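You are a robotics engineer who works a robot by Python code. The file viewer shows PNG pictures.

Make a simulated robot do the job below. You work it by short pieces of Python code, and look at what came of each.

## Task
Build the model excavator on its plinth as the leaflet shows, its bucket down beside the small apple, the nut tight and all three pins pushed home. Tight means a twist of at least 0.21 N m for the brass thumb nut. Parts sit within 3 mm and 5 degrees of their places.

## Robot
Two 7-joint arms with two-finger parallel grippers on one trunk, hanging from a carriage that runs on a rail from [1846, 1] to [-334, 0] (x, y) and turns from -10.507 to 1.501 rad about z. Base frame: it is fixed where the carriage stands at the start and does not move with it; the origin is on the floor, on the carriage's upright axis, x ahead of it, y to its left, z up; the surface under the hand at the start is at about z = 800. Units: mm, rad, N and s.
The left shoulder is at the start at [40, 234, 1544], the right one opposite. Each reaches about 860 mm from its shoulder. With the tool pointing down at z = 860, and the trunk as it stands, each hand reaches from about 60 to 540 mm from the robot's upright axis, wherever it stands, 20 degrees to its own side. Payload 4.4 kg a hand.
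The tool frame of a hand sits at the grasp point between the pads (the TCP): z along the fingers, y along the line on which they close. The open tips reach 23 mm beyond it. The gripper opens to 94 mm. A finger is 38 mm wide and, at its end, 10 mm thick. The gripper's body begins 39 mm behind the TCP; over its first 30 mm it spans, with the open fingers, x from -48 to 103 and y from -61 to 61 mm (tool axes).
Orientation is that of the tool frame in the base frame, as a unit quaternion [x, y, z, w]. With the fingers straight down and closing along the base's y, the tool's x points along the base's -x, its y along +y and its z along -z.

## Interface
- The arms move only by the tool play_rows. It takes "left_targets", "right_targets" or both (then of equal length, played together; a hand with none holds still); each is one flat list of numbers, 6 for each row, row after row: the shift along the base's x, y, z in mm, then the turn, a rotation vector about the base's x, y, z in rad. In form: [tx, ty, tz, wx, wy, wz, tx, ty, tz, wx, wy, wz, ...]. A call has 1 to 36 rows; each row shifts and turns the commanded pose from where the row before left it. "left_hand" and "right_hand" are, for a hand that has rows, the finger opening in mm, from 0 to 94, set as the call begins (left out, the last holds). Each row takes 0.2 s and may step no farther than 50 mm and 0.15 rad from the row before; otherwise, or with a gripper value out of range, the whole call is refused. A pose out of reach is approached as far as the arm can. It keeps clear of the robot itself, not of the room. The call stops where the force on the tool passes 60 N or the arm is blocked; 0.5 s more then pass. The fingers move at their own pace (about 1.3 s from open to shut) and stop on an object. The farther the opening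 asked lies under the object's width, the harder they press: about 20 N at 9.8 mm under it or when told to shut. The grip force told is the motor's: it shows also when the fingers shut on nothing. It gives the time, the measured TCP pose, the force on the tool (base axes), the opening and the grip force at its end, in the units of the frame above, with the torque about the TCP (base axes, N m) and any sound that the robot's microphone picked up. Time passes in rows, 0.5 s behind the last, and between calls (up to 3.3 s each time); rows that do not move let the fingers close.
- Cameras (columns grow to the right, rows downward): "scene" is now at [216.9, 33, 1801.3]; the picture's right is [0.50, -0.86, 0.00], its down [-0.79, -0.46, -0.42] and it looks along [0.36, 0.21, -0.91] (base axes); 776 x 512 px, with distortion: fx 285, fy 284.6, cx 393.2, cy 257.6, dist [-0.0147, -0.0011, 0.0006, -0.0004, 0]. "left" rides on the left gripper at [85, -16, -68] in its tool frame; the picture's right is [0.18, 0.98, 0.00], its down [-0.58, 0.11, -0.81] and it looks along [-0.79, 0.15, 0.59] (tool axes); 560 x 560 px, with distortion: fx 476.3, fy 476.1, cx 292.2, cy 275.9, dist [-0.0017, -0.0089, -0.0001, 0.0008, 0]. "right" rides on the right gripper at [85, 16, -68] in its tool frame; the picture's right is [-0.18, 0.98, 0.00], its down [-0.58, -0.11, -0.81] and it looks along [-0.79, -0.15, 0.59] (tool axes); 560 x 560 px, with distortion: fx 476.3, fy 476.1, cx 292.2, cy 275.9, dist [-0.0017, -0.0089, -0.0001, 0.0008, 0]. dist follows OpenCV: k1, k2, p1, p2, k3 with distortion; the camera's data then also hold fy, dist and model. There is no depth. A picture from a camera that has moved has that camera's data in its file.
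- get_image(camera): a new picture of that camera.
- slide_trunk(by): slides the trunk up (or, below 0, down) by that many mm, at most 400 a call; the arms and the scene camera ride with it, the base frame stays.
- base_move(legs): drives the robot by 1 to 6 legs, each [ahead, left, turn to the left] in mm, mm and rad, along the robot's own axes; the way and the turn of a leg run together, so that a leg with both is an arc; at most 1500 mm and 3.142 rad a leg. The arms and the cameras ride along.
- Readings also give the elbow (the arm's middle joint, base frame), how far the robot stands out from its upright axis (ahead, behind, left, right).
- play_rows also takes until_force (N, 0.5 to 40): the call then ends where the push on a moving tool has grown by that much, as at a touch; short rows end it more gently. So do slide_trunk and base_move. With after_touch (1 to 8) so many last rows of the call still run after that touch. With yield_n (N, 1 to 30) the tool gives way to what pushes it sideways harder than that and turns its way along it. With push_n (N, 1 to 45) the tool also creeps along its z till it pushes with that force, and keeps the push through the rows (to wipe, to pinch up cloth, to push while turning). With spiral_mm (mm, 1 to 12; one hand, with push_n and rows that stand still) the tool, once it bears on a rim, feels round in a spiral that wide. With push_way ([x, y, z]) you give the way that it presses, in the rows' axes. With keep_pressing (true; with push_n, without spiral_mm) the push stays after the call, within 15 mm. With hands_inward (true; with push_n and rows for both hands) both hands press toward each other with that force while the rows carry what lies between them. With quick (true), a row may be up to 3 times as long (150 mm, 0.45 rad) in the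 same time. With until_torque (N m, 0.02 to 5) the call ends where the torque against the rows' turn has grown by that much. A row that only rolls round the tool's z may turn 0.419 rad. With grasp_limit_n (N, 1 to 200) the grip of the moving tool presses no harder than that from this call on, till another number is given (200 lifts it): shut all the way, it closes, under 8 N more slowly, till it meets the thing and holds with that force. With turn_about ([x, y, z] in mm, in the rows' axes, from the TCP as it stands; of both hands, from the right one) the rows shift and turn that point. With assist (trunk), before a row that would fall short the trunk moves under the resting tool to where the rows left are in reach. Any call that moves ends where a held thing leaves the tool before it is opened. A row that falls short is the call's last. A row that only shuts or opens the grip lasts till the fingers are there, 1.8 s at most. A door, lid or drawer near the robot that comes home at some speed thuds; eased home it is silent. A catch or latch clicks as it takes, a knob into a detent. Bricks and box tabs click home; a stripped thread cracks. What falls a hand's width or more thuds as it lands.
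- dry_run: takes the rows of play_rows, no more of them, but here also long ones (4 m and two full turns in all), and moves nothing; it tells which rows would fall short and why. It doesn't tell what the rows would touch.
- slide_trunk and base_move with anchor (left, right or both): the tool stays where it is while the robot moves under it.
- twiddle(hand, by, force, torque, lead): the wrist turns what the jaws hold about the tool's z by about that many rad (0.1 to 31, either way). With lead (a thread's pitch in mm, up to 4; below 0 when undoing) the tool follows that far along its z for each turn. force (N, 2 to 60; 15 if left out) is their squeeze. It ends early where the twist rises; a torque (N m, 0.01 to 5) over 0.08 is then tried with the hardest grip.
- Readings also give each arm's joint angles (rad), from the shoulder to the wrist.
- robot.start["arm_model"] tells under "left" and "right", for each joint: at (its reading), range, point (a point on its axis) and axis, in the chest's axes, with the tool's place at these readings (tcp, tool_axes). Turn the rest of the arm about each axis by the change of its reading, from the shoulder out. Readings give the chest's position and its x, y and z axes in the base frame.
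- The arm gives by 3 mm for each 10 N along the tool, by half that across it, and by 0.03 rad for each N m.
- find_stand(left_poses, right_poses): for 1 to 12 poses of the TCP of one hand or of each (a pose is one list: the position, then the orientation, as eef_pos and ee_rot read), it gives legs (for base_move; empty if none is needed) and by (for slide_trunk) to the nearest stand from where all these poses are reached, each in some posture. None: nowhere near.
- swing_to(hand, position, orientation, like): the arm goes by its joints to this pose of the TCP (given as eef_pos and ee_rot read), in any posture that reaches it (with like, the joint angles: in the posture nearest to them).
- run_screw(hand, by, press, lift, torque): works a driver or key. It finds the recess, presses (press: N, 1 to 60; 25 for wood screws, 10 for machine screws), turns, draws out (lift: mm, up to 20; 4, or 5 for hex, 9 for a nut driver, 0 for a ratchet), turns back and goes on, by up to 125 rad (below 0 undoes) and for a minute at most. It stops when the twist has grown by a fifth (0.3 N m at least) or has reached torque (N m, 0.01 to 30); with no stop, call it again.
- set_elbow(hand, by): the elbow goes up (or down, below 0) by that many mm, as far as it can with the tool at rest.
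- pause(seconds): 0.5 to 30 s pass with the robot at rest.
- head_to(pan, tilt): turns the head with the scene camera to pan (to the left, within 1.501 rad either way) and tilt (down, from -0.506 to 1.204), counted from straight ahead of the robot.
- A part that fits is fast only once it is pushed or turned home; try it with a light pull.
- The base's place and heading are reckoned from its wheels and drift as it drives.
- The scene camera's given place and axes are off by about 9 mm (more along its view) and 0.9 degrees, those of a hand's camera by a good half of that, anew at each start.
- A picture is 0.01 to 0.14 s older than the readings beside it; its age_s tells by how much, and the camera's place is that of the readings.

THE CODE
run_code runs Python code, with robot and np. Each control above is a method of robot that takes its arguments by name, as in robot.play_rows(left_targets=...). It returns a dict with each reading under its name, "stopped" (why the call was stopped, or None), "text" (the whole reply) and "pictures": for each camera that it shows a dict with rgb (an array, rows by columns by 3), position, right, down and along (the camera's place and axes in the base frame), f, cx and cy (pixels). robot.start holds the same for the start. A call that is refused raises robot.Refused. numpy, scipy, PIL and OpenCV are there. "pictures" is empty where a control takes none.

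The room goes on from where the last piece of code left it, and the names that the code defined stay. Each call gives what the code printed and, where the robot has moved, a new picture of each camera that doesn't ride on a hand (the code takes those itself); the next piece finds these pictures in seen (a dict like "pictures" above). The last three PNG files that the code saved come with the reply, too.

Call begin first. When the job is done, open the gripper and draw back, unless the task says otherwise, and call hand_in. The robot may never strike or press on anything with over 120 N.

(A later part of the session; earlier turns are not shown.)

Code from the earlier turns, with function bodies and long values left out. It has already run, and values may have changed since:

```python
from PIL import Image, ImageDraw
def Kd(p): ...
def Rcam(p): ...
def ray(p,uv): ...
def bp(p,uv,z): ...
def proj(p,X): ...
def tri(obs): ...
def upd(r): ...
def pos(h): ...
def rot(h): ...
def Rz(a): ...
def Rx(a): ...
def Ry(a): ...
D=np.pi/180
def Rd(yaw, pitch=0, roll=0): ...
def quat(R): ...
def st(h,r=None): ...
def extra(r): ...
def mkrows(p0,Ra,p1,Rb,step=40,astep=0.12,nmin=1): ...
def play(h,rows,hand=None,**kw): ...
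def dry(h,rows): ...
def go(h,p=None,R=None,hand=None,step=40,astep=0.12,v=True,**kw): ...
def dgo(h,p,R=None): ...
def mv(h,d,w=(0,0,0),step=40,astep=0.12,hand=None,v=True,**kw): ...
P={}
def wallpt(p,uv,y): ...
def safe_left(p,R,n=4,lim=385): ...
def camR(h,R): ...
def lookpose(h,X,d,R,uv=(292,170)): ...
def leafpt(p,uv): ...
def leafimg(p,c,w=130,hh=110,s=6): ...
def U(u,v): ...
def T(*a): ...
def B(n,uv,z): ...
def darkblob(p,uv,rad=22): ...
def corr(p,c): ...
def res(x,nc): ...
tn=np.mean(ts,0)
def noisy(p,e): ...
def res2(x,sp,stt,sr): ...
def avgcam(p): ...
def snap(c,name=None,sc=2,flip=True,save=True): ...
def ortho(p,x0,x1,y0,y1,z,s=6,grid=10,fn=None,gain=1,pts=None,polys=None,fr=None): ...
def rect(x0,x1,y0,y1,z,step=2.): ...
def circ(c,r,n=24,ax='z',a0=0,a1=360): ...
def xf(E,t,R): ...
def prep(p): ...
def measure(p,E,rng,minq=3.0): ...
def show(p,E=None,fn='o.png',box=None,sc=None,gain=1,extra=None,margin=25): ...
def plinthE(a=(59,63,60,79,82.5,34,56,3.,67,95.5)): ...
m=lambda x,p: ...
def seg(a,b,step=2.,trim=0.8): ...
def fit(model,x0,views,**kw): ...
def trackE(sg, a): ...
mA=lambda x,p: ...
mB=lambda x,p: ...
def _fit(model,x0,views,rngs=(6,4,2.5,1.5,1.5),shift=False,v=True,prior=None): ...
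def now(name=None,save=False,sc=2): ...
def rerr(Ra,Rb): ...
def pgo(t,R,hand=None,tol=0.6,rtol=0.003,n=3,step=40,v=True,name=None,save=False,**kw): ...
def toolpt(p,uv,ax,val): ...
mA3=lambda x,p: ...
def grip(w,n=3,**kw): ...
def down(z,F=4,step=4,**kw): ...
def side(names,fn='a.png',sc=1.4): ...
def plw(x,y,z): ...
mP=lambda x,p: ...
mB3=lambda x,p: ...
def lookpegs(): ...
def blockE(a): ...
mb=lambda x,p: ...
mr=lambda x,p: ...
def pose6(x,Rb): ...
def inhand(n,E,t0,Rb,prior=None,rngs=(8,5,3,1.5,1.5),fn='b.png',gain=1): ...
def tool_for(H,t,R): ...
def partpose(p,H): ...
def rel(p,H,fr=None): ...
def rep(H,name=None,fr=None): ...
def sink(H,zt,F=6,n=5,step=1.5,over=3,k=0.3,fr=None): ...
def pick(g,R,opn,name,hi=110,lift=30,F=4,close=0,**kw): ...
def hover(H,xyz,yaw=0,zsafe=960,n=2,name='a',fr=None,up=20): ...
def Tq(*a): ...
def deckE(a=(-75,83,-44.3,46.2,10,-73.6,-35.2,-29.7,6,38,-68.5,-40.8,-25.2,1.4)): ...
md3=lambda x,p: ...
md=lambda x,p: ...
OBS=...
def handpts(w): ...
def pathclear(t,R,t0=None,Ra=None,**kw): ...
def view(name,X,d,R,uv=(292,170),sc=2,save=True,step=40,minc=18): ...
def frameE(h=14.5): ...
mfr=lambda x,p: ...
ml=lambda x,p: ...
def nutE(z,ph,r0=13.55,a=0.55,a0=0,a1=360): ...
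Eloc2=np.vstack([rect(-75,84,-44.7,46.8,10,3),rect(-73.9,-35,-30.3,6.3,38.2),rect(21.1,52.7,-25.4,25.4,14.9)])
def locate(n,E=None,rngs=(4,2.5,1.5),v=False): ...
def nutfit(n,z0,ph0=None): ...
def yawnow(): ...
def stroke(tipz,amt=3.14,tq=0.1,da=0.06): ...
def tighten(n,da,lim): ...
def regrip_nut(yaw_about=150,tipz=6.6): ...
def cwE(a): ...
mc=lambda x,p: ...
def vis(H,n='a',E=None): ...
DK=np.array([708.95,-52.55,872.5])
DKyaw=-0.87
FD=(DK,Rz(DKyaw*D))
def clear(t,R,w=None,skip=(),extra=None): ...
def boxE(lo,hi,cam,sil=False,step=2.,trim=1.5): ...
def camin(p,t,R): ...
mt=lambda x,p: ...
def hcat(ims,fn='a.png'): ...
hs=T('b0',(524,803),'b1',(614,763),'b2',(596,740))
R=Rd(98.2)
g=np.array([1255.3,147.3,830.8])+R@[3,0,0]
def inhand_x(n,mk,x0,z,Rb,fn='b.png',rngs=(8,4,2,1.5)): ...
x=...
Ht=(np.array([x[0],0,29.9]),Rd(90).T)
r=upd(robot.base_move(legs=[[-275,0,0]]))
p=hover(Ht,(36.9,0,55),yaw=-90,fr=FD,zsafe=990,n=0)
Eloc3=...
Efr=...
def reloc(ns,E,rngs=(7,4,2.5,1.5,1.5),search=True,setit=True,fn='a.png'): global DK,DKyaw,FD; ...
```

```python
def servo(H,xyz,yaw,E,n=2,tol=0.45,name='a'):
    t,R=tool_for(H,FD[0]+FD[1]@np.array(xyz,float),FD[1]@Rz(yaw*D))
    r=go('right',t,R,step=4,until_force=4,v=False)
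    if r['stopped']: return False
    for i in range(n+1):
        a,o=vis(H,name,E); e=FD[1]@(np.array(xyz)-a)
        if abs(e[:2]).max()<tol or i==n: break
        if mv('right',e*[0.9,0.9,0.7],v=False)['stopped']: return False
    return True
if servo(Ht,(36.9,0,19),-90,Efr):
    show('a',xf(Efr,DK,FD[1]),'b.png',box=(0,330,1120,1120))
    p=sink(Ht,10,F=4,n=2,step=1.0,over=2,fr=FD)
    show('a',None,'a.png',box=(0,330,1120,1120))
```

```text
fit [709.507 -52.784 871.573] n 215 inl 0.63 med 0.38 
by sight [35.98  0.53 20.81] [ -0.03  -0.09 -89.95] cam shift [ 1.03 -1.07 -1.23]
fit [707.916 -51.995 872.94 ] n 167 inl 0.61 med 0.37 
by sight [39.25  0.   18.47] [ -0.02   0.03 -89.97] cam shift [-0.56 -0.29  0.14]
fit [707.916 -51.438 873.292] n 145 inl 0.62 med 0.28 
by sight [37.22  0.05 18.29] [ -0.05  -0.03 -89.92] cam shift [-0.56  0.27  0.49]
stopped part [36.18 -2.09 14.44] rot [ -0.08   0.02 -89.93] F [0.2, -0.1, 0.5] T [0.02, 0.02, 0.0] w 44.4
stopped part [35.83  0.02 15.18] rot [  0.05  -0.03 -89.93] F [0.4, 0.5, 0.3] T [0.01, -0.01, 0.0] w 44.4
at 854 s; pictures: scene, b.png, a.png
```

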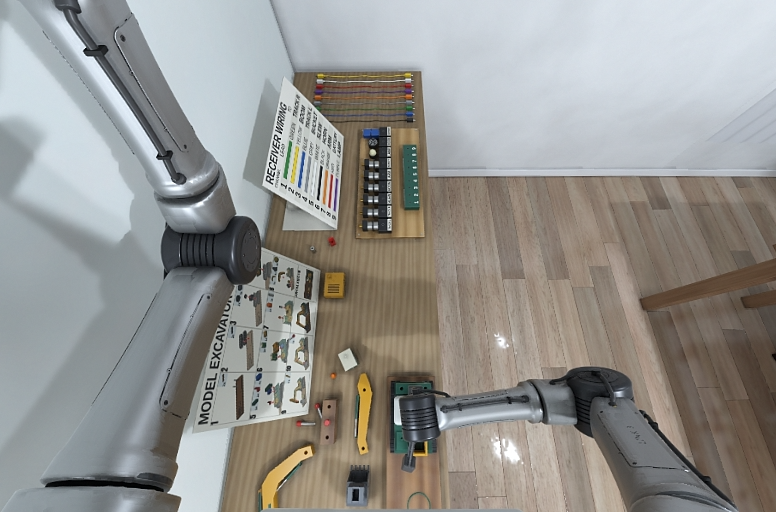

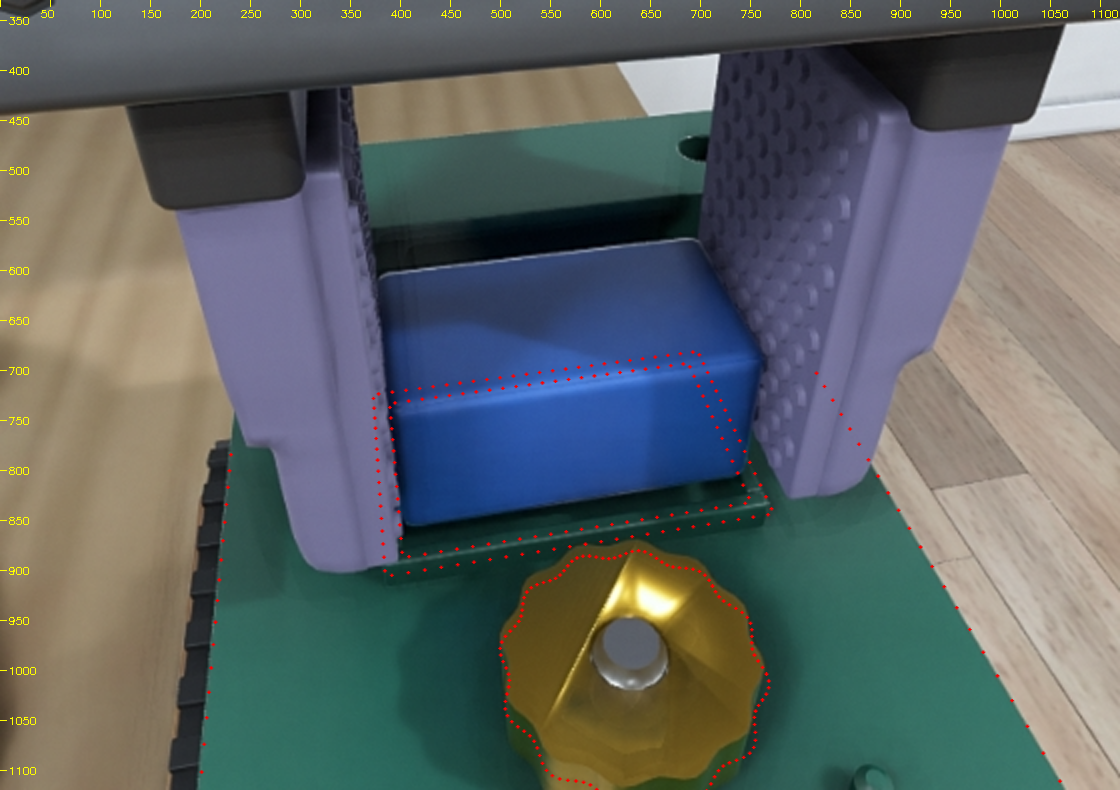

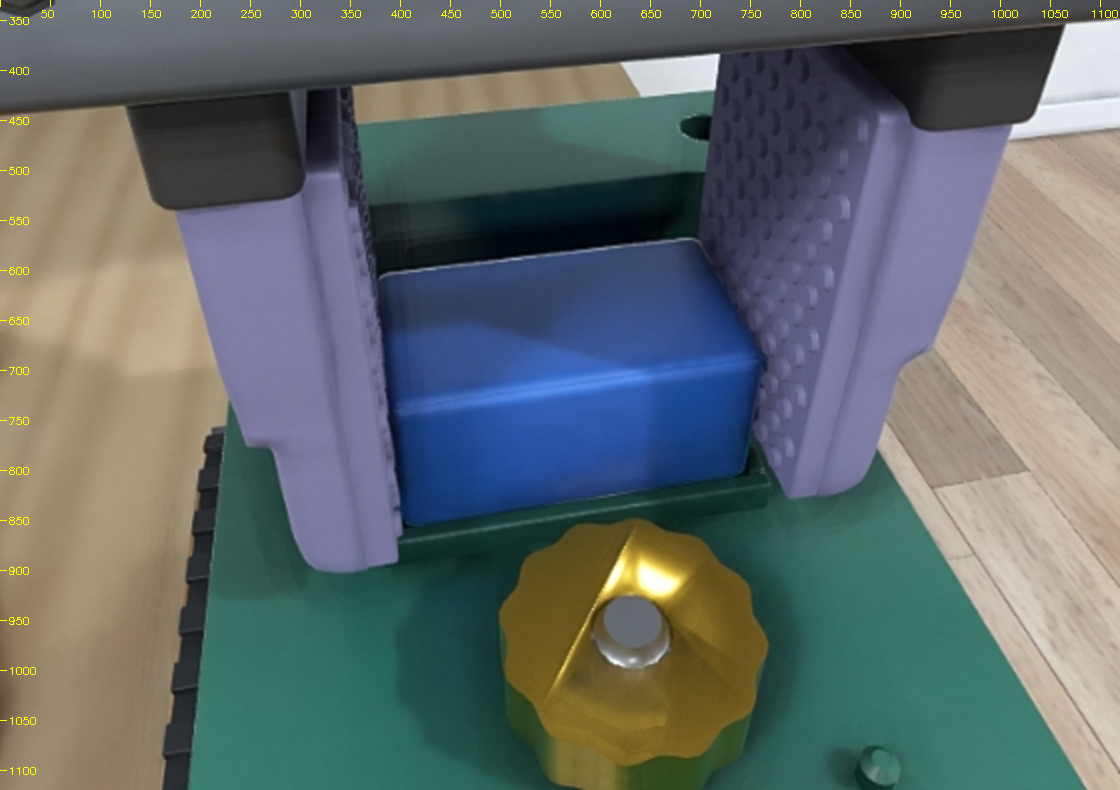

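```python
Enut=np.vstack([seg((-30,-44.7,10),(20,-44.7,10),3),seg((-30,46.8,10),(30,46.8,10),3),nutE(23,11),seg((21.1,-22,14.9),(21.1,20,14.9)),circ((0,0,24),3.0,16)])
x=fit(lambda x,p: xf(Enut,x[:3],FD[1]),DK+[1,-0.5,0],['a'],rngs=(7,5,3,1.5,1.5),prior=[.1,.1,1])
print(rel(P['a'],Ht,(x,FD[1])))
show('a',xf(Enut,x,FD[1]),'a.png',box=(300,650,900,1120),gain=1.6);
```

```text
fit [709.697 -52.275 872.535] n 173 inl 0.58 med 0.48 
(array([34.608,  0.567, 15.444]), array([  0.051,  -0.03 , -89.925]))
at 854 s; pictures: a.png
```

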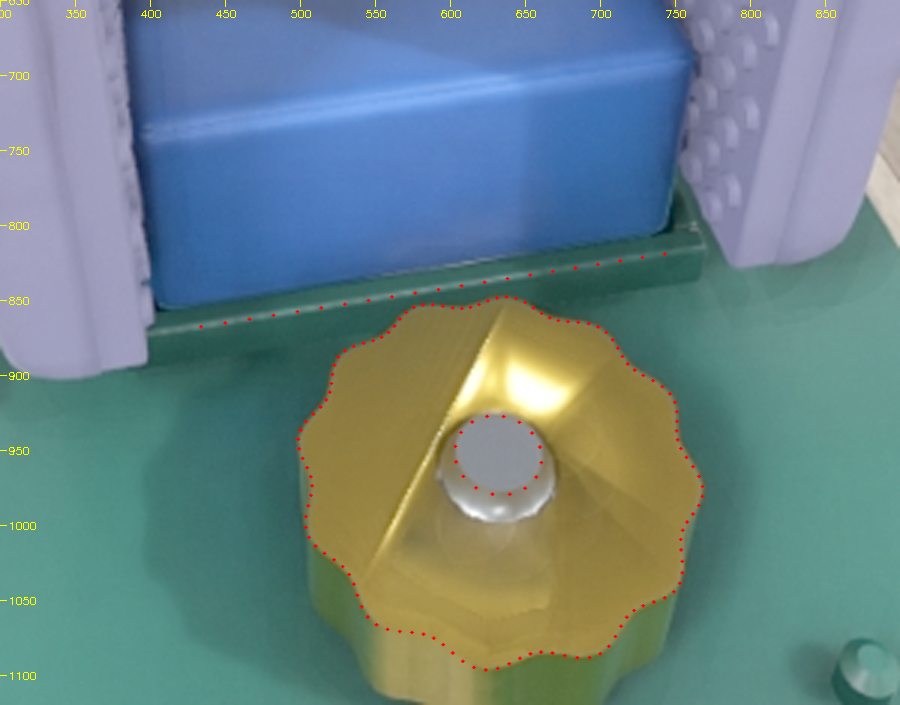

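```python
DK=np.array([709.5,-52.3,872.5]); FD=(DK,Rz(DKyaw*D))
def locate(n,E=None,rngs=(7,5,3,1.5,1.5),v=False):
    E=Eloc2 if E is None else E
    return fit(lambda x,p: xf(E,x,FD[1]),DK,[n],rngs=rngs,v=v,prior=[.3,.3,1.5])
mv('right',(0,0,2.5),v=False); mv('right',(2.1,-0.5,0),v=False); a,o=vis(Ht,'a',Enut)
e=np.array([36.9,0,0])-a; e[2]=0
if abs(e).max()>0.6: mv('right',e,v=False); a,o=vis(Ht,'a',Enut)
p=sink(Ht,10,F=4,n=1,step=1.0,over=2,fr=FD); a,o=vis(Ht,'a',Enut)
show('a',None,'a.png',box=(0,330,1120,1120),gain=1.3);
```

```text
fit [709.77  -52.196 872.029] n 149 inl 0.67 med 0.47 
by sight [36.98  0.26 18.96] [ -0.05  -0.11 -89.9 ] cam shift [ 0.27  0.1  -0.47]
stopped part [37.28 -0.19  9.89] rot [  0.06  -0.04 -89.95] F [-0.2, -0.4, 0.8] T [0.03, 0.02, 0.03] w 44.4
fit [709.803 -52.735 871.997] n 171 inl 0.64 med 0.45 
by sight [36.97  0.23 10.39] [  0.05  -0.05 -89.94] cam shift [ 0.3  -0.44 -0.5 ]
at 860 s; pictures: scene, a.png
```

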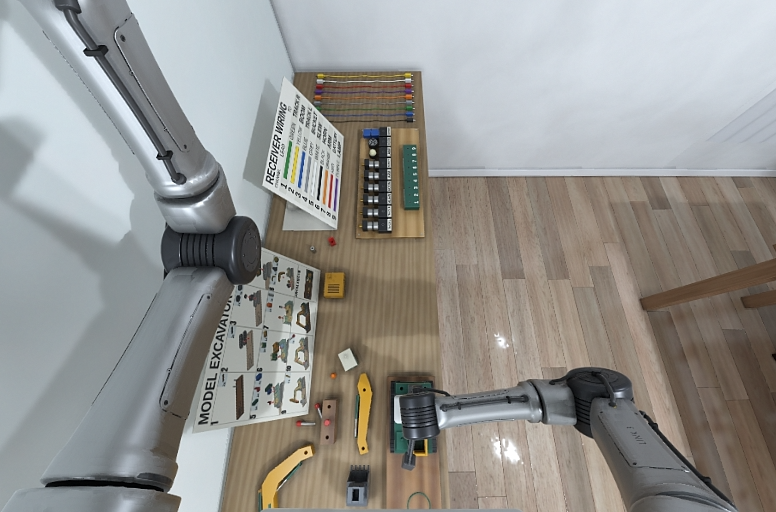

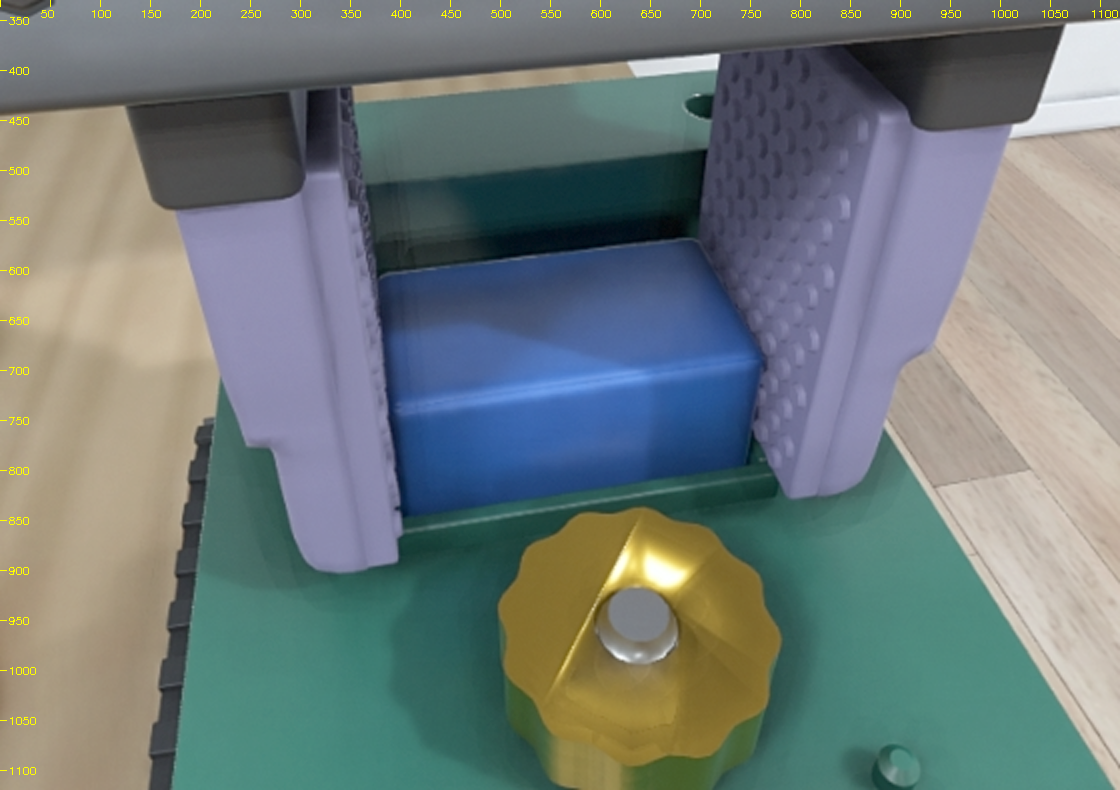

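```python
grip(54)
mv('right',(0,0,30),step=5,v=False); mv('right',(0,0,50),v=False); grip(94,1)
Xs=DK+[-45,25,16]
view('f1',Xs,190,Rd(0,-5),save=False)
view('f2',Xs,190,Rd(-60,-10),save=False)
view('f3',Xs,200,Rd(90,-30),save=False)
view('f4',Xs,190,Rd(170,-5),save=False)
Eloc4=np.vstack([rect(-75,55,-44.7,46.8,10,3)[:0],seg((-75,-44.7,10),(55,-44.7,10),3),seg((-75,46.8,10),(55,46.8,10),3),seg((-75,-44.7,10),(-75,46.8,10),3),rect(-73.9,-35,-30.3,6.3,38.2),nutE(23,11)])
x=reloc(['f1','f2','f3','f4'],Eloc4,rngs=(4,2.5,1.5,1.5),search=False,fn=None)
def fixcam(n,E):
    o=locate(n,E,rngs=(3,2,1.5)); P[n]=dict(P[n]); P[n]['position']=P[n]['position']-(o-DK); P[n]['tp']=P[n]['tp']-(o-DK)
for n in('f1','f2','f3','f4'): fixcam(n,Eloc4)
ims=[ortho(n,-80,-15,0,55,z,6,10,None,1.5,fr=FD,pts=[(-44,29,2.5)] if z>20 else None) for z in(14,23.5) for n in('f1','f2','f3','f4')]
Image.fromarray(np.vstack([np.hstack(ims[:4]),np.hstack(ims[4:])])).save('a.png')
```

```text
right t 861.5 pos [743.4 -52.8 912.5] yaw -0.7 z [ 0.  0. -1.] F [0.3, 0.4, 0.2] T [0.01, 0.01, 0.02] w 54.3 gf 0.1 stop None
    j [0.419, 0.461, -1.714, 2.011, 0.353, -1.504, 1.684] elb [763.2, -373.8, 1123.9] out [637.0, 94.0, 306.0, 438.0] base [590.3, -3.8, -0.01] chest z 1445.4
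   >> right joints allow a turn about the tool's z of: [2.618, -5.411]
right t 864.9 pos [742.7 -52.4 990.6] yaw -0.7 z [ 0.  0. -1.] F [-0.7, 0.1, -0.4] T [0.05, -0.01, 0.0] w 94.1 gf 0.1 stop None
    j [0.463, 0.466, -1.667, 2.243, 0.422, -1.721, 1.733] elb [778.9, -377.9, 1131.0] out [637.0, 94.0, 306.0, 439.0] base [590.3, -3.8, -0.01] chest z 1445.3
   >> right joints allow a turn about the tool's z of: [2.618, -5.585]
f1 [631.611 -20.024 968.318] (28.2, 'deck')
f2 [658.587  -2.951 968.271] (29.3, 'deck')
f3 [656.321 -25.179 983.325] (28.7, 'deck')
f4 [695.688 -41.539 965.27 ] (28.2, 'deck')
fit [708.641 -52.233 872.654  -0.992] n 1125 inl 0.78 med 0.29 ('shifts', [[0.12, -0.43, -0.14], [-0.23, 0.15, -0.2], [0.57, -0.12, -0.04], [-0.46, 0.4, 0.32]])
at 879 s; pictures: scene, a.png
```

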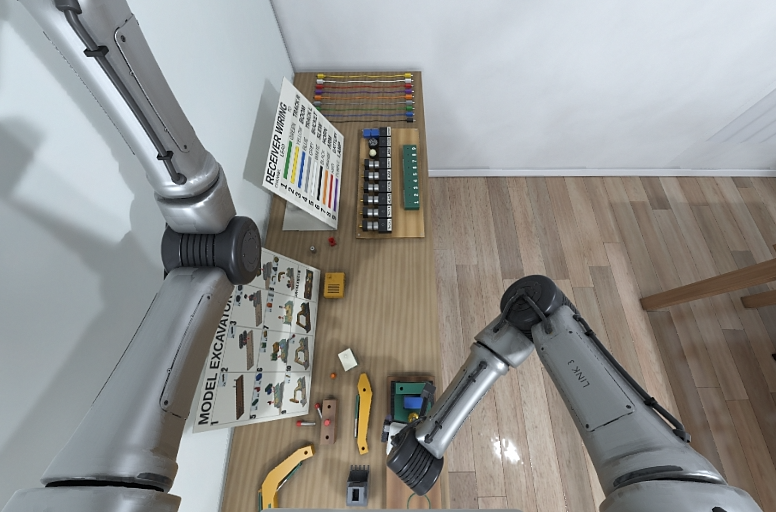

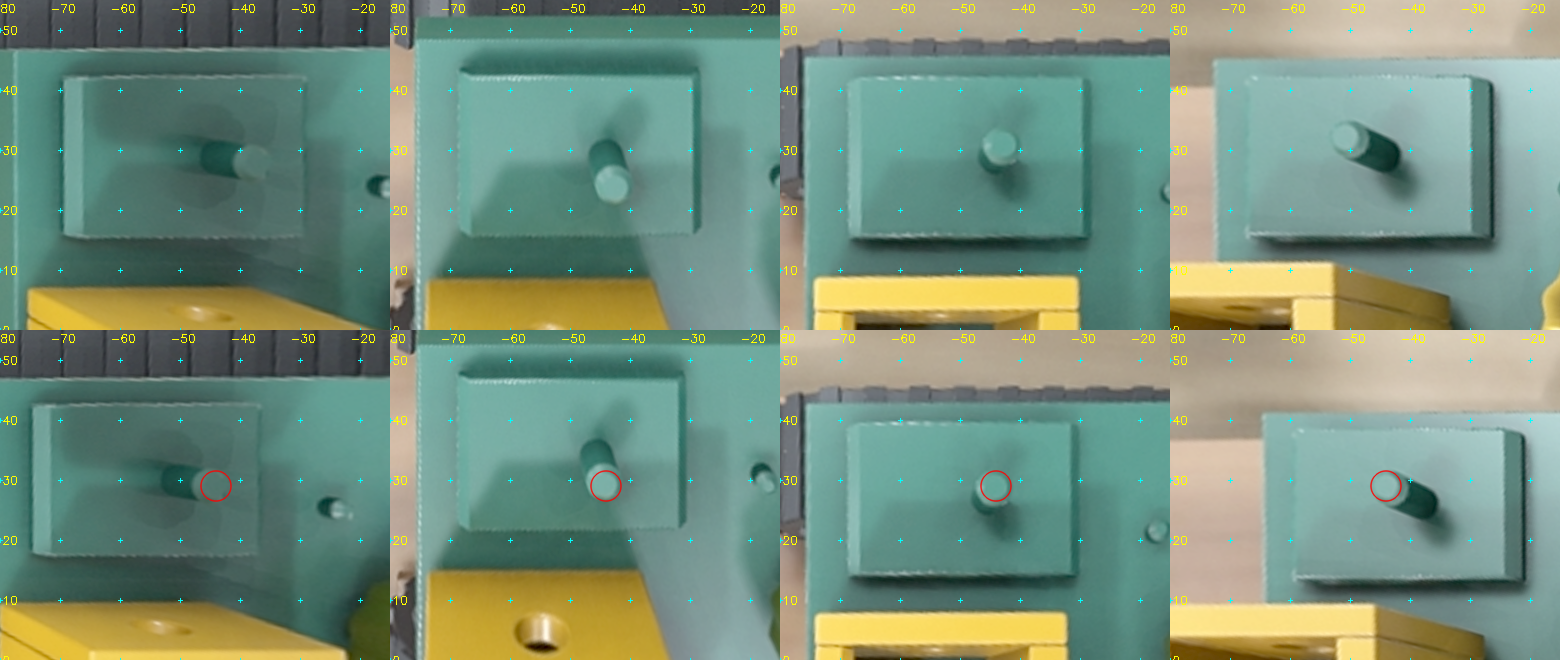

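```python
def seatE(a,cam):
    x0,x1,w,h,xb,hb=a
    return np.vstack([circ((0,0,h),3.4,16),boxE((x0,-w,0),(xb,w,h),cam,False,1.2,1.0)[:],boxE((xb,-w,h),(x1,w,hb),cam,True,1.2,1.0)])
def seatE(a,cam):
    x0,x1,w,h,xb,hb=a
    E=[circ((0,0,h),3.4,16),seg((x0,-w,h),(x0,w,h),1.2,1),seg((x0,-w,0),(x0,w,0),1.2,1),seg((x0,-w,h),(xb,-w,h),1.2,1),seg((x0,w,h),(xb,w,h),1.2,1),seg((x1,-w,hb),(x1,w,hb),1.2,1)]
    for s in(-1,1):
        if s*cam[1]>w: E+=[seg((x0,s*w,0),(x1,s*w,0),1.2,1),seg((x1,s*w,0),(x1,s*w,hb),1.2,1)]
        else: E+=[seg((xb,s*w,h),(xb,s*w,hb),1.2,1),seg((x0,s*w,0),(x0,s*w,h),1.2,1)]
    return np.vstack(E)
a=T('b0',(497,828),'b1',(567,755),'b2',(549,745)); b=T('b0',(557,821),'b1',(607,803),'b2',(607,786)); T('b0',(549,739),'b1',(667,727),'b2',(652,705))
d=a-b; ys=np.degrees(np.arctan2(d[1],d[0]))-90; print(ys,np.linalg.norm(d))
t0=np.r_[hs[:2],800.6]; R_0=Rz(ys*D)
ms=lambda x,p: xf(seatE(x[3:],camin(p,t0,R_0)),np.r_[x[:2],800.6],Rz(x[2]*D))
xs=fit(ms,[hs[0],hs[1],ys,-10,9,8,13,6,33],['b0','b1','b2'],shift=True,rngs=(4,3,1.5,1.5))
hcat([show(n,ms(xs,P[n]),None,sc=7,margin=10) for n in('b0','b1','b2')],'b.png')
go('right',(800,0,1060),Rd(90),v=False)
r=upd(robot.base_move(legs=[[277,0,0]])); r=upd(robot.slide_trunk(by=-90)); st('right',r)
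view('b4',(1225,200,815),200,Rd(40,-5),save=False)
if 'b4' in P:
    x=fit(lambda x,p: ms(np.r_[x,xs[3:]],p),xs[:3],['b4'],rngs=(8,5,3,1.5,1.5)); show('b4',ms(np.r_[x,xs[3:]],P['b4']),'a.png',sc=8)
```

```text
[1218.693  204.735  813.553] [0.4, 0.6, 0.8]
[1226.235  188.556  814.254] [0.4, 0.5, 0.9]
[1241.043  196.168  832.01 ] [0.9, 0.3, 1.2]
24.995052075412374 17.86387434191745
fit [1230.833  201.133   26.51    -8.932    8.492    8.724   11.178    5.642   29.446] n 429 inl 0.87 med 0.22 ('shifts', [[-0.57, 0.37, -0.37], [0.18, -0.2, -0.14], [0.39, -0.17, 0.1]])
right t 885.3 pos [1077.5   -0.4  970.8] yaw 90.4 z [ 0.003  0.008 -1.   ] F [0.4, 0.0, 0.2] T [0.0, 0.02, -0.05] w 94.1 gf 0.0 stop None
    j [0.766, 0.293, -1.681, 2.232, 0.744, -1.766, 0.311] elb [1159.7, -312.4, 1090.0] out [638.0, 94.0, 306.0, 382.0] base [867.1, 3.7, -0.008] chest z 1356.4
b4 [1187.91   182.844  898.938] (37.0, 'hood')
fit [1230.574  200.703   26.275] n 121 inl 0.93 med 0.17
at 888 s; pictures: scene, b.png, a.png
```

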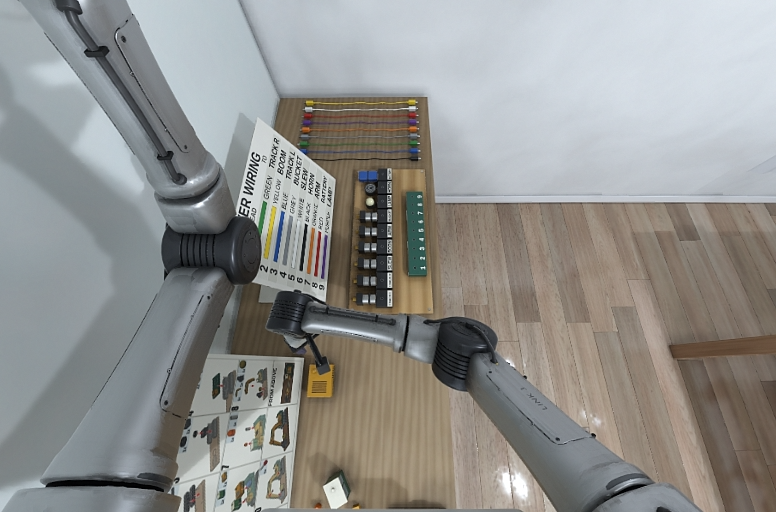

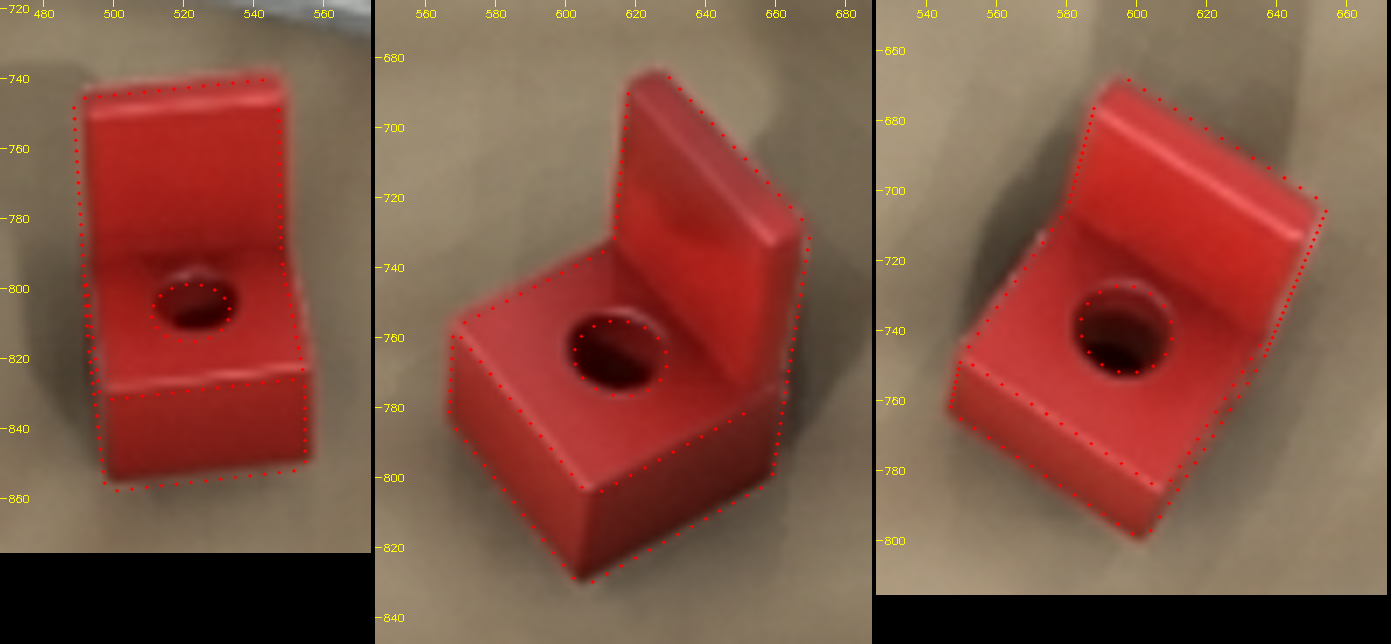

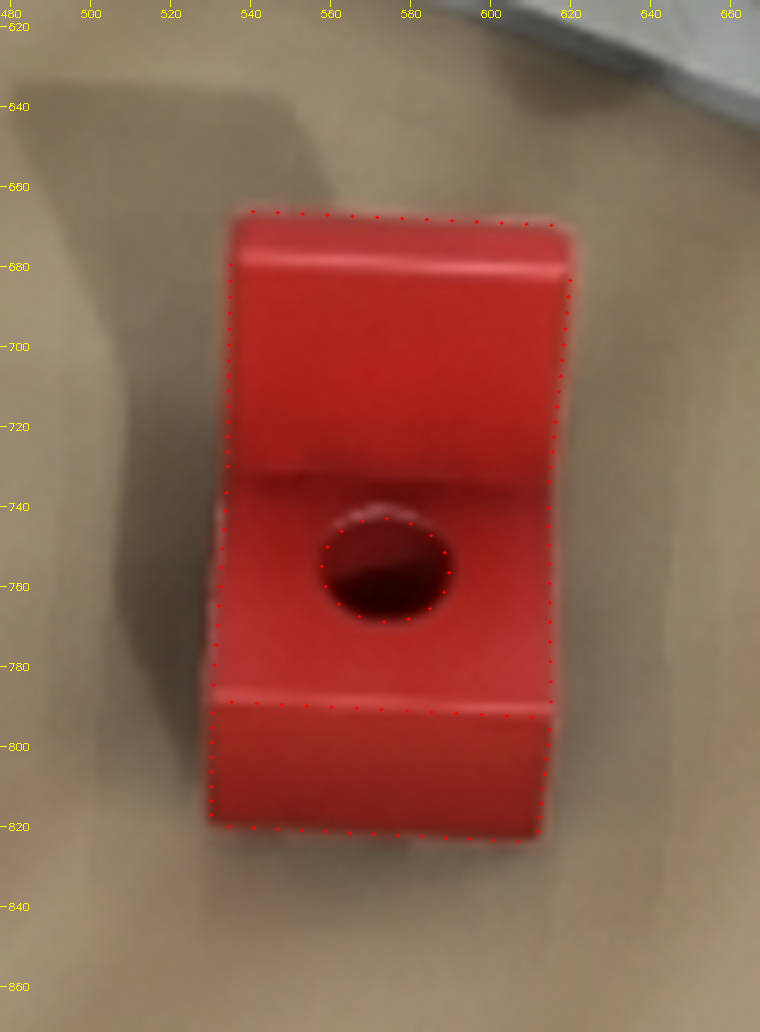

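```python
R=Rd(26.3); g=np.array([1230.6,200.7,827.4]); c=clear(g,R,30,skip=('seat','table')); print(c,pathclear(g+[0,0,70],R,w=30))
if c[0]>5:
    p=pick(g,R,30,'seat',hi=70,lift=40)
    SA=xs[3:].copy()
    if p:
        E=seatE(SA,Rd(0)@(tn-np.array([0,0,27])))
        Hs=inhand('seat',E,[0,0,26.8],Rd(0).T,prior=[.01,.3,.6,1,1,1])
```

```text
(9.1, 'leaf2') (23.6, 'leaf2')
  err [-0.5  -0.71 -1.48] [-1.5 -1.8  2.1] mrad
  err [-0.72  0.19  0.02] [ 9.2  4.8 -6.5] mrad
  err [ 1.65  1.22 -1.19] [-3.2 -2.   3.2] mrad
  err [ 0.24 -0.85 -0.7 ] [-2.1 -1.6  3. ] mrad
right t 899.9 pos [1230.7  202.4  828.8] yaw 26.3 z [-0.002  0.001 -1.   ] F [-0.3, -0.2, 0.3] T [0.05, 0.01, 0.01] w 17.7 gf 19.8 stop None
    j [0.689, -0.309, -1.51, 0.915, 0.695, -1.335, 0.838] elb [1127.3, -89.3, 1091.1] out [638.0, 94.0, 306.0, 306.0] base [867.1, 3.7, -0.008] chest z 1356.2
   >> right joints allow a turn about the tool's z of: [0.0, -4.014]
at grip [0.049 1.398 1.288]
F [0.2, 0.3, -0.4] [0.02, -0.02, 0.0] w 17.7
fit [ 0.326 -0.169 26.93   0.081  0.207 -0.124] n 55 inl 0.75 med 0.18
at 903 s; pictures: scene, b.png
```

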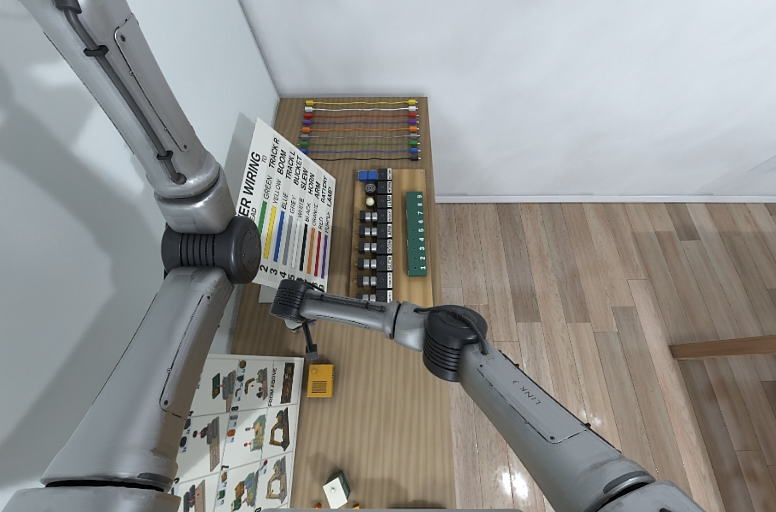

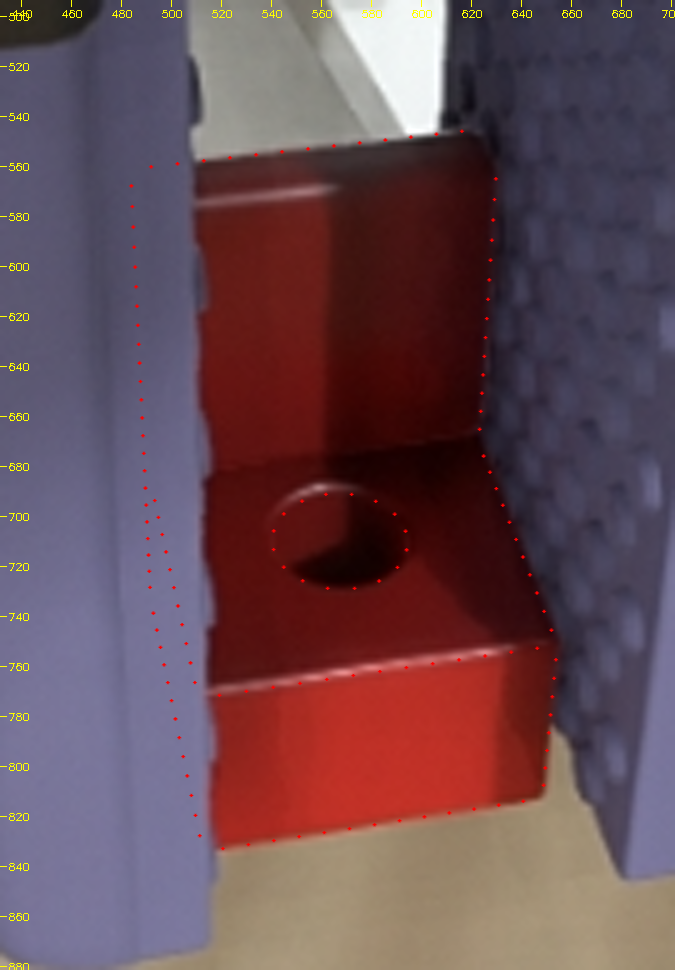

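```python
Hs=(np.array([0.2,0,27.0]),Rd(0).T); del OBS['seat']
go('right',(1200,140,910),step=20,v=False)
go('right',(1130,0,930),Rd(10),step=25,v=False)
r=upd(robot.slide_trunk(by=90))
r=upd(robot.base_move(legs=[[-275,0,0]])); st('right',r)
p=hover(Hs,(-44,29,52),fr=FD,zsafe=990,n=0)
Eseat=np.vstack([seg((-75,46.8,10),(50,46.8,10),3),seg((-75,-44.7,10),(-75,46.8,10),3),rect(-73.9,-35,-30.3,6.3,38.2),rect(-67.9,-41,-25.4,1.35,38.2),nutE(23,11),circ((-44,29,23.5),2.4,14)])
reloc(['a'],Eseat)
```

```text
right t 910.3 pos [ 855.3    2.  1019.3] yaw 10.0 z [ 0.006  0.003 -1.   ] F [0.3, -0.2, 0.2] T [-0.04, 0.0, 0.03] w 17.7 gf 20.0 stop None
    j [0.597, 0.316, -1.47, 2.053, 0.63, -1.758, 1.405] elb [838.8, -322.7, 1143.5] out [637.0, 94.0, 306.0, 383.0] base [596.0, -1.8, -0.009] chest z 1445.4
  err [1.31 0.78 0.05] [-5.1  6.2  3.9] mrad
fit [708.324 -52.338 872.573  -0.677] n 171 inl 0.70 med 0.37
at 916 s; pictures: scene, a.png
```

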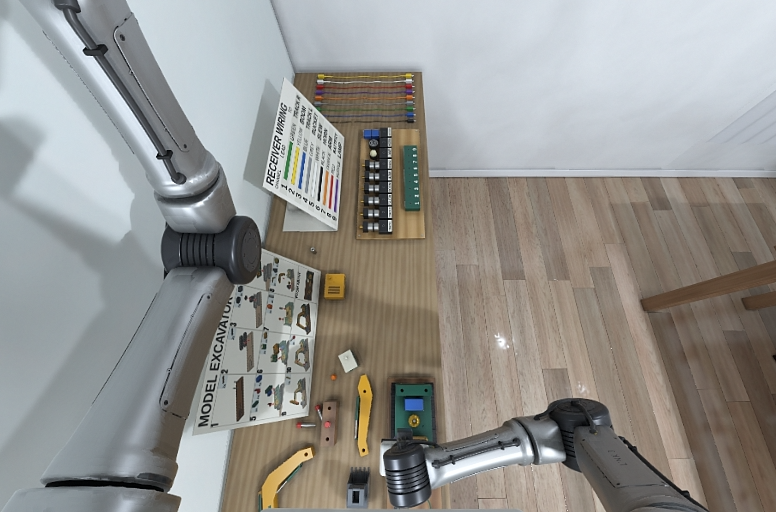

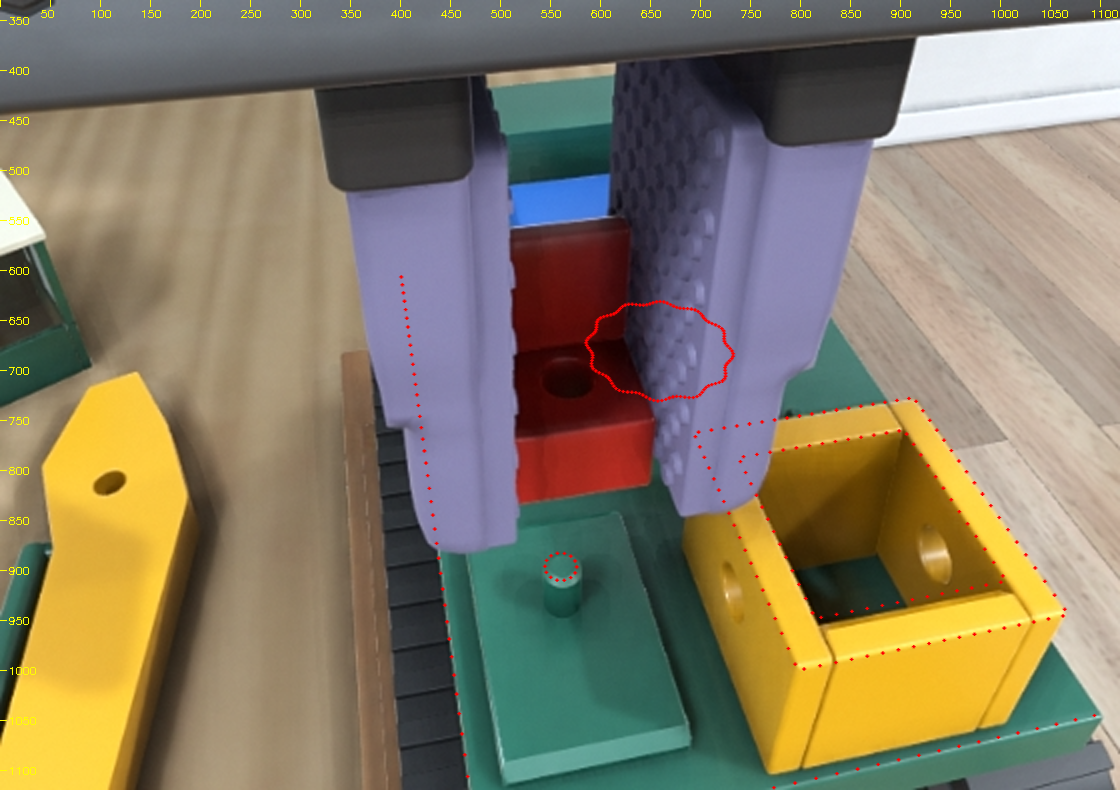

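```python
Eseat=np.vstack([seg((-75,46.8,10),(-40,46.8,10),2),seg((-75,-44.7,10),(-75,46.8,10),3),rect(-73.9,-35,-30.3,6.3,38.2),seg((-41,-25,38.2),(-41,1,38.2)),seg((-68,-25.4,38.2),(-41,-25.4,38.2))])
if servo(Hs,(-44,29,28),0,Eseat):
    show('a',xf(Eseat,locate('a',Eseat),FD[1]),'b.png',box=(0,330,1120,1120))
    p=sink(Hs,14,F=3,n=2,step=1.0,over=2,fr=FD); vis(Hs,'a',Eseat)
    show('a',None,'a.png',box=(0,330,1120,1120),gain=1.3)
```

```text
fit [708.685 -51.624 872.346] n 112 inl 0.74 med 0.22 
by sight [-43.41  28.68  28.8 ] [-0.11  0.08  0.36] cam shift [ 0.36  0.71 -0.23]
fit [709.467 -51.503 871.716] n 112 inl 0.77 med 0.26 
by sight [-44.42  29.67  27.65] [-0.16  0.07  0.46] cam shift [ 1.14  0.84 -0.86]
fit [708.436 -52.383 872.624] n 111 inl 0.77 med 0.22 
by sight [-43.24  28.74  27.41] [-0.13  0.03  0.44] cam shift [ 0.11 -0.04  0.05]
stopped part [-43.24  29.52  21.79] rot [-0.12 -0.01  0.47] F [0.3, -0.8, 0.2] T [-0.01, -0.02, -0.03] w 17.7
stopped part [-43.36  29.6   13.97] rot [-0.11  0.08  0.36] F [0.0, 1.1, 0.0] T [0.02, -0.02, -0.01] w 17.7
fit [708.09  -51.432 872.769] n 97 inl 0.75 med 0.26 
by sight [-43.12  28.7   13.77] [-0.11  0.09  0.36] cam shift [-0.23  0.91  0.2 ]
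at 928 s; pictures: scene, b.png, a.png
```

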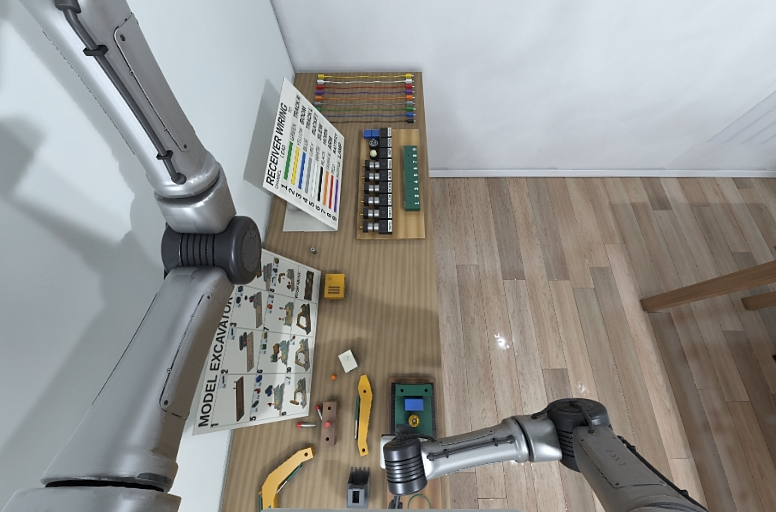

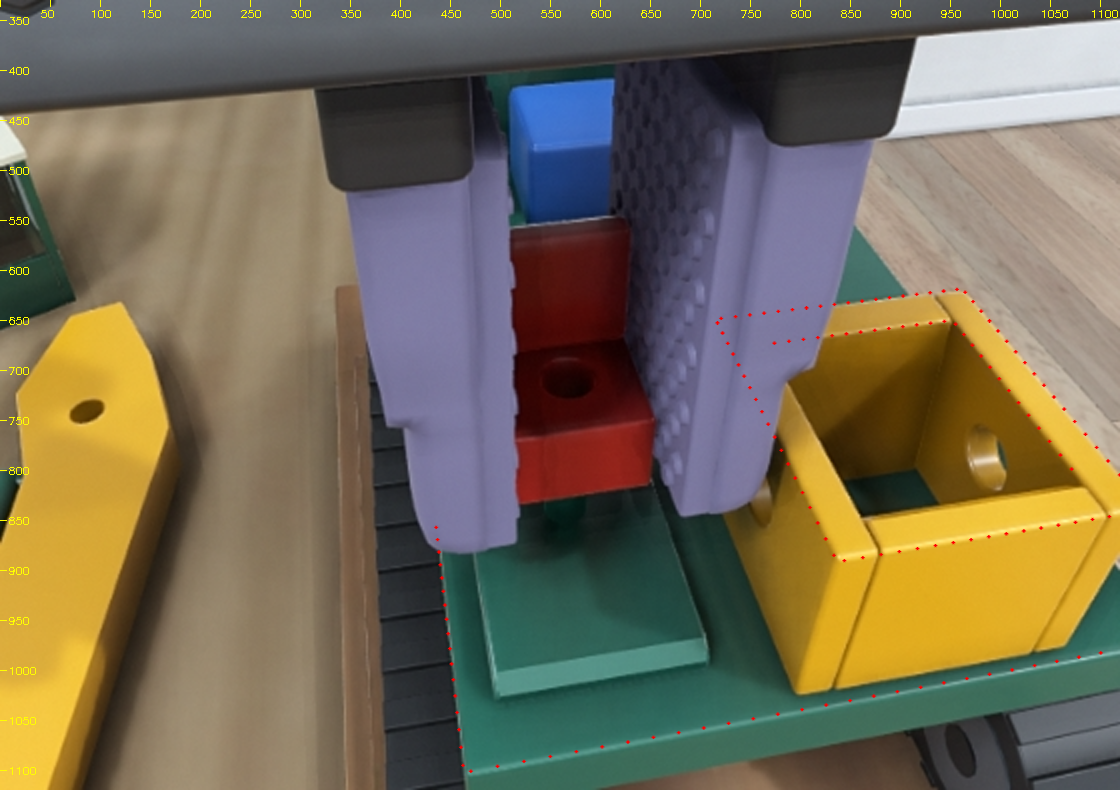

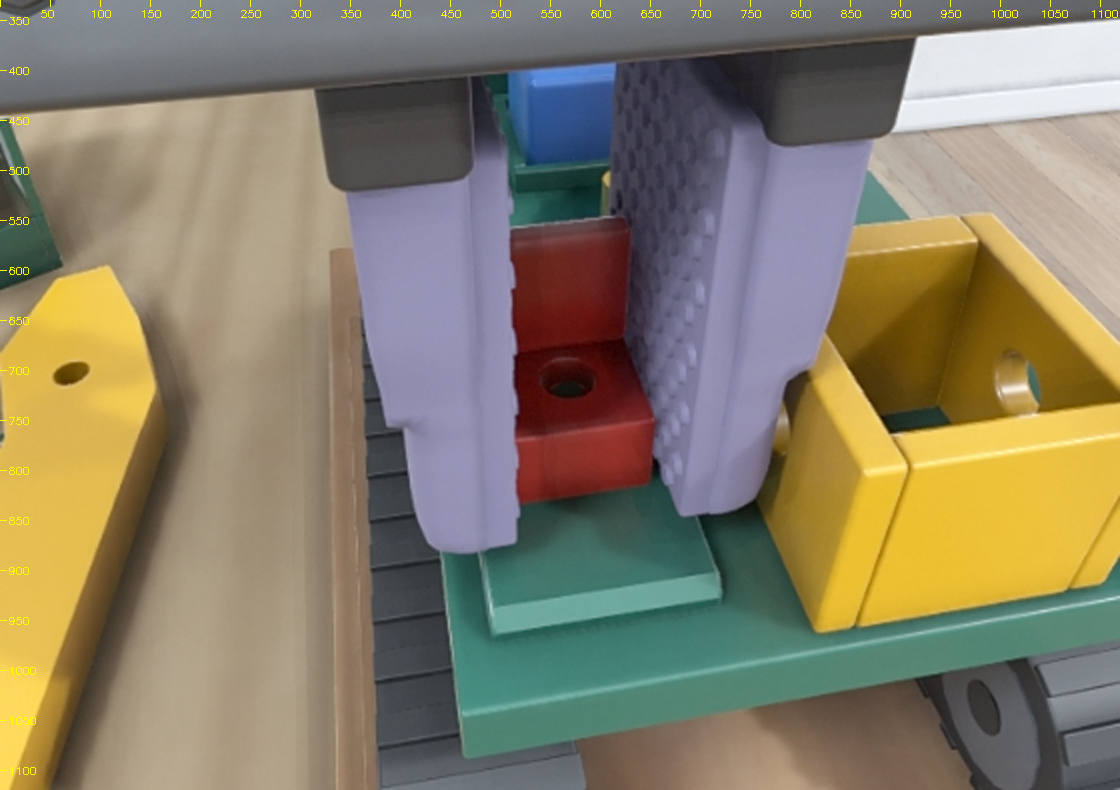

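```python
grip(22.5)
mv('right',(0,0,35),step=3,v=False); mv('right',(0,0,45),v=False); grip(94,1)
OBS['deck']=(632,795,-99,-4,917)
view('e1',DK+[0,0,20],250,Rd(100,-10))
view('e2',DK+[0,0,20],250,Rd(10,-30),save=False)
reloc(['e2','e1'],Eloc4,rngs=(4,2.5,1.5,1.5),search=False,fn=None)
go('right',(880,30,1070),Rd(90),v=False)
r=upd(robot.slide_trunk(by=-90))
view('k1',(862,170,835),230,Rd(100,0))
view('k2',(862,170,835),240,Rd(20,-5))
view('k3',(862,170,835),240,Rd(170,-10),save=False)
```

```text
right t 928.7 pos [665.3 -21.8 913. ] yaw -0.2 z [-0.    -0.002 -1.   ] F [0.2, 0.3, 0.4] T [0.01, 0.0, 0.04] w 22.7 gf 0.1 stop None
    j [0.253, 0.379, -1.756, 2.016, 0.183, -1.602, 1.745] elb [716.7, -345.9, 1093.5] out [637.0, 94.0, 306.0, 409.0] base [595.6, -1.8, -0.009] chest z 1445.3
   >> right joints allow a turn about the tool's z of: [2.443, -5.585]
right t 933.7 pos [665.1 -25.6 995.2] yaw -0.2 z [-0.    -0.002 -1.   ] F [0.3, -0.1, 0.5] T [0.0, 0.04, 0.0] w 93.4 gf 0.1 stop None
    j [0.264, 0.368, -1.719, 2.257, 0.216, -1.852, 1.768] elb [720.2, -340.8, 1097.8] out [637.0, 94.0, 306.0, 409.0] base [595.6, -1.8, -0.009] chest z 1445.1
   >> right joints allow a turn about the tool's z of: [2.618, -5.76]
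e1 [ 704.431 -105.525 1023.209] (56.6, 'deck')
e2 [ 699.346  -39.604 1034.109] (79.7, 'deck')
fit [709.182 -52.255 873.321  -0.842] n 583 inl 0.88 med 0.25 ('shifts', [[-0.16, -0.01, -0.26], [0.16, 0.01, -0.07]])
k1 [861.685 104.417 939.852] (45.5, 'cab')
k2 [799.396 161.08  953.574] (45.0, 'cab')
k3 [909.977 147.67  957.759] (57.6, 'cab')
at 956 s; pictures: scene, e1.png, k1.png, k2.png
```

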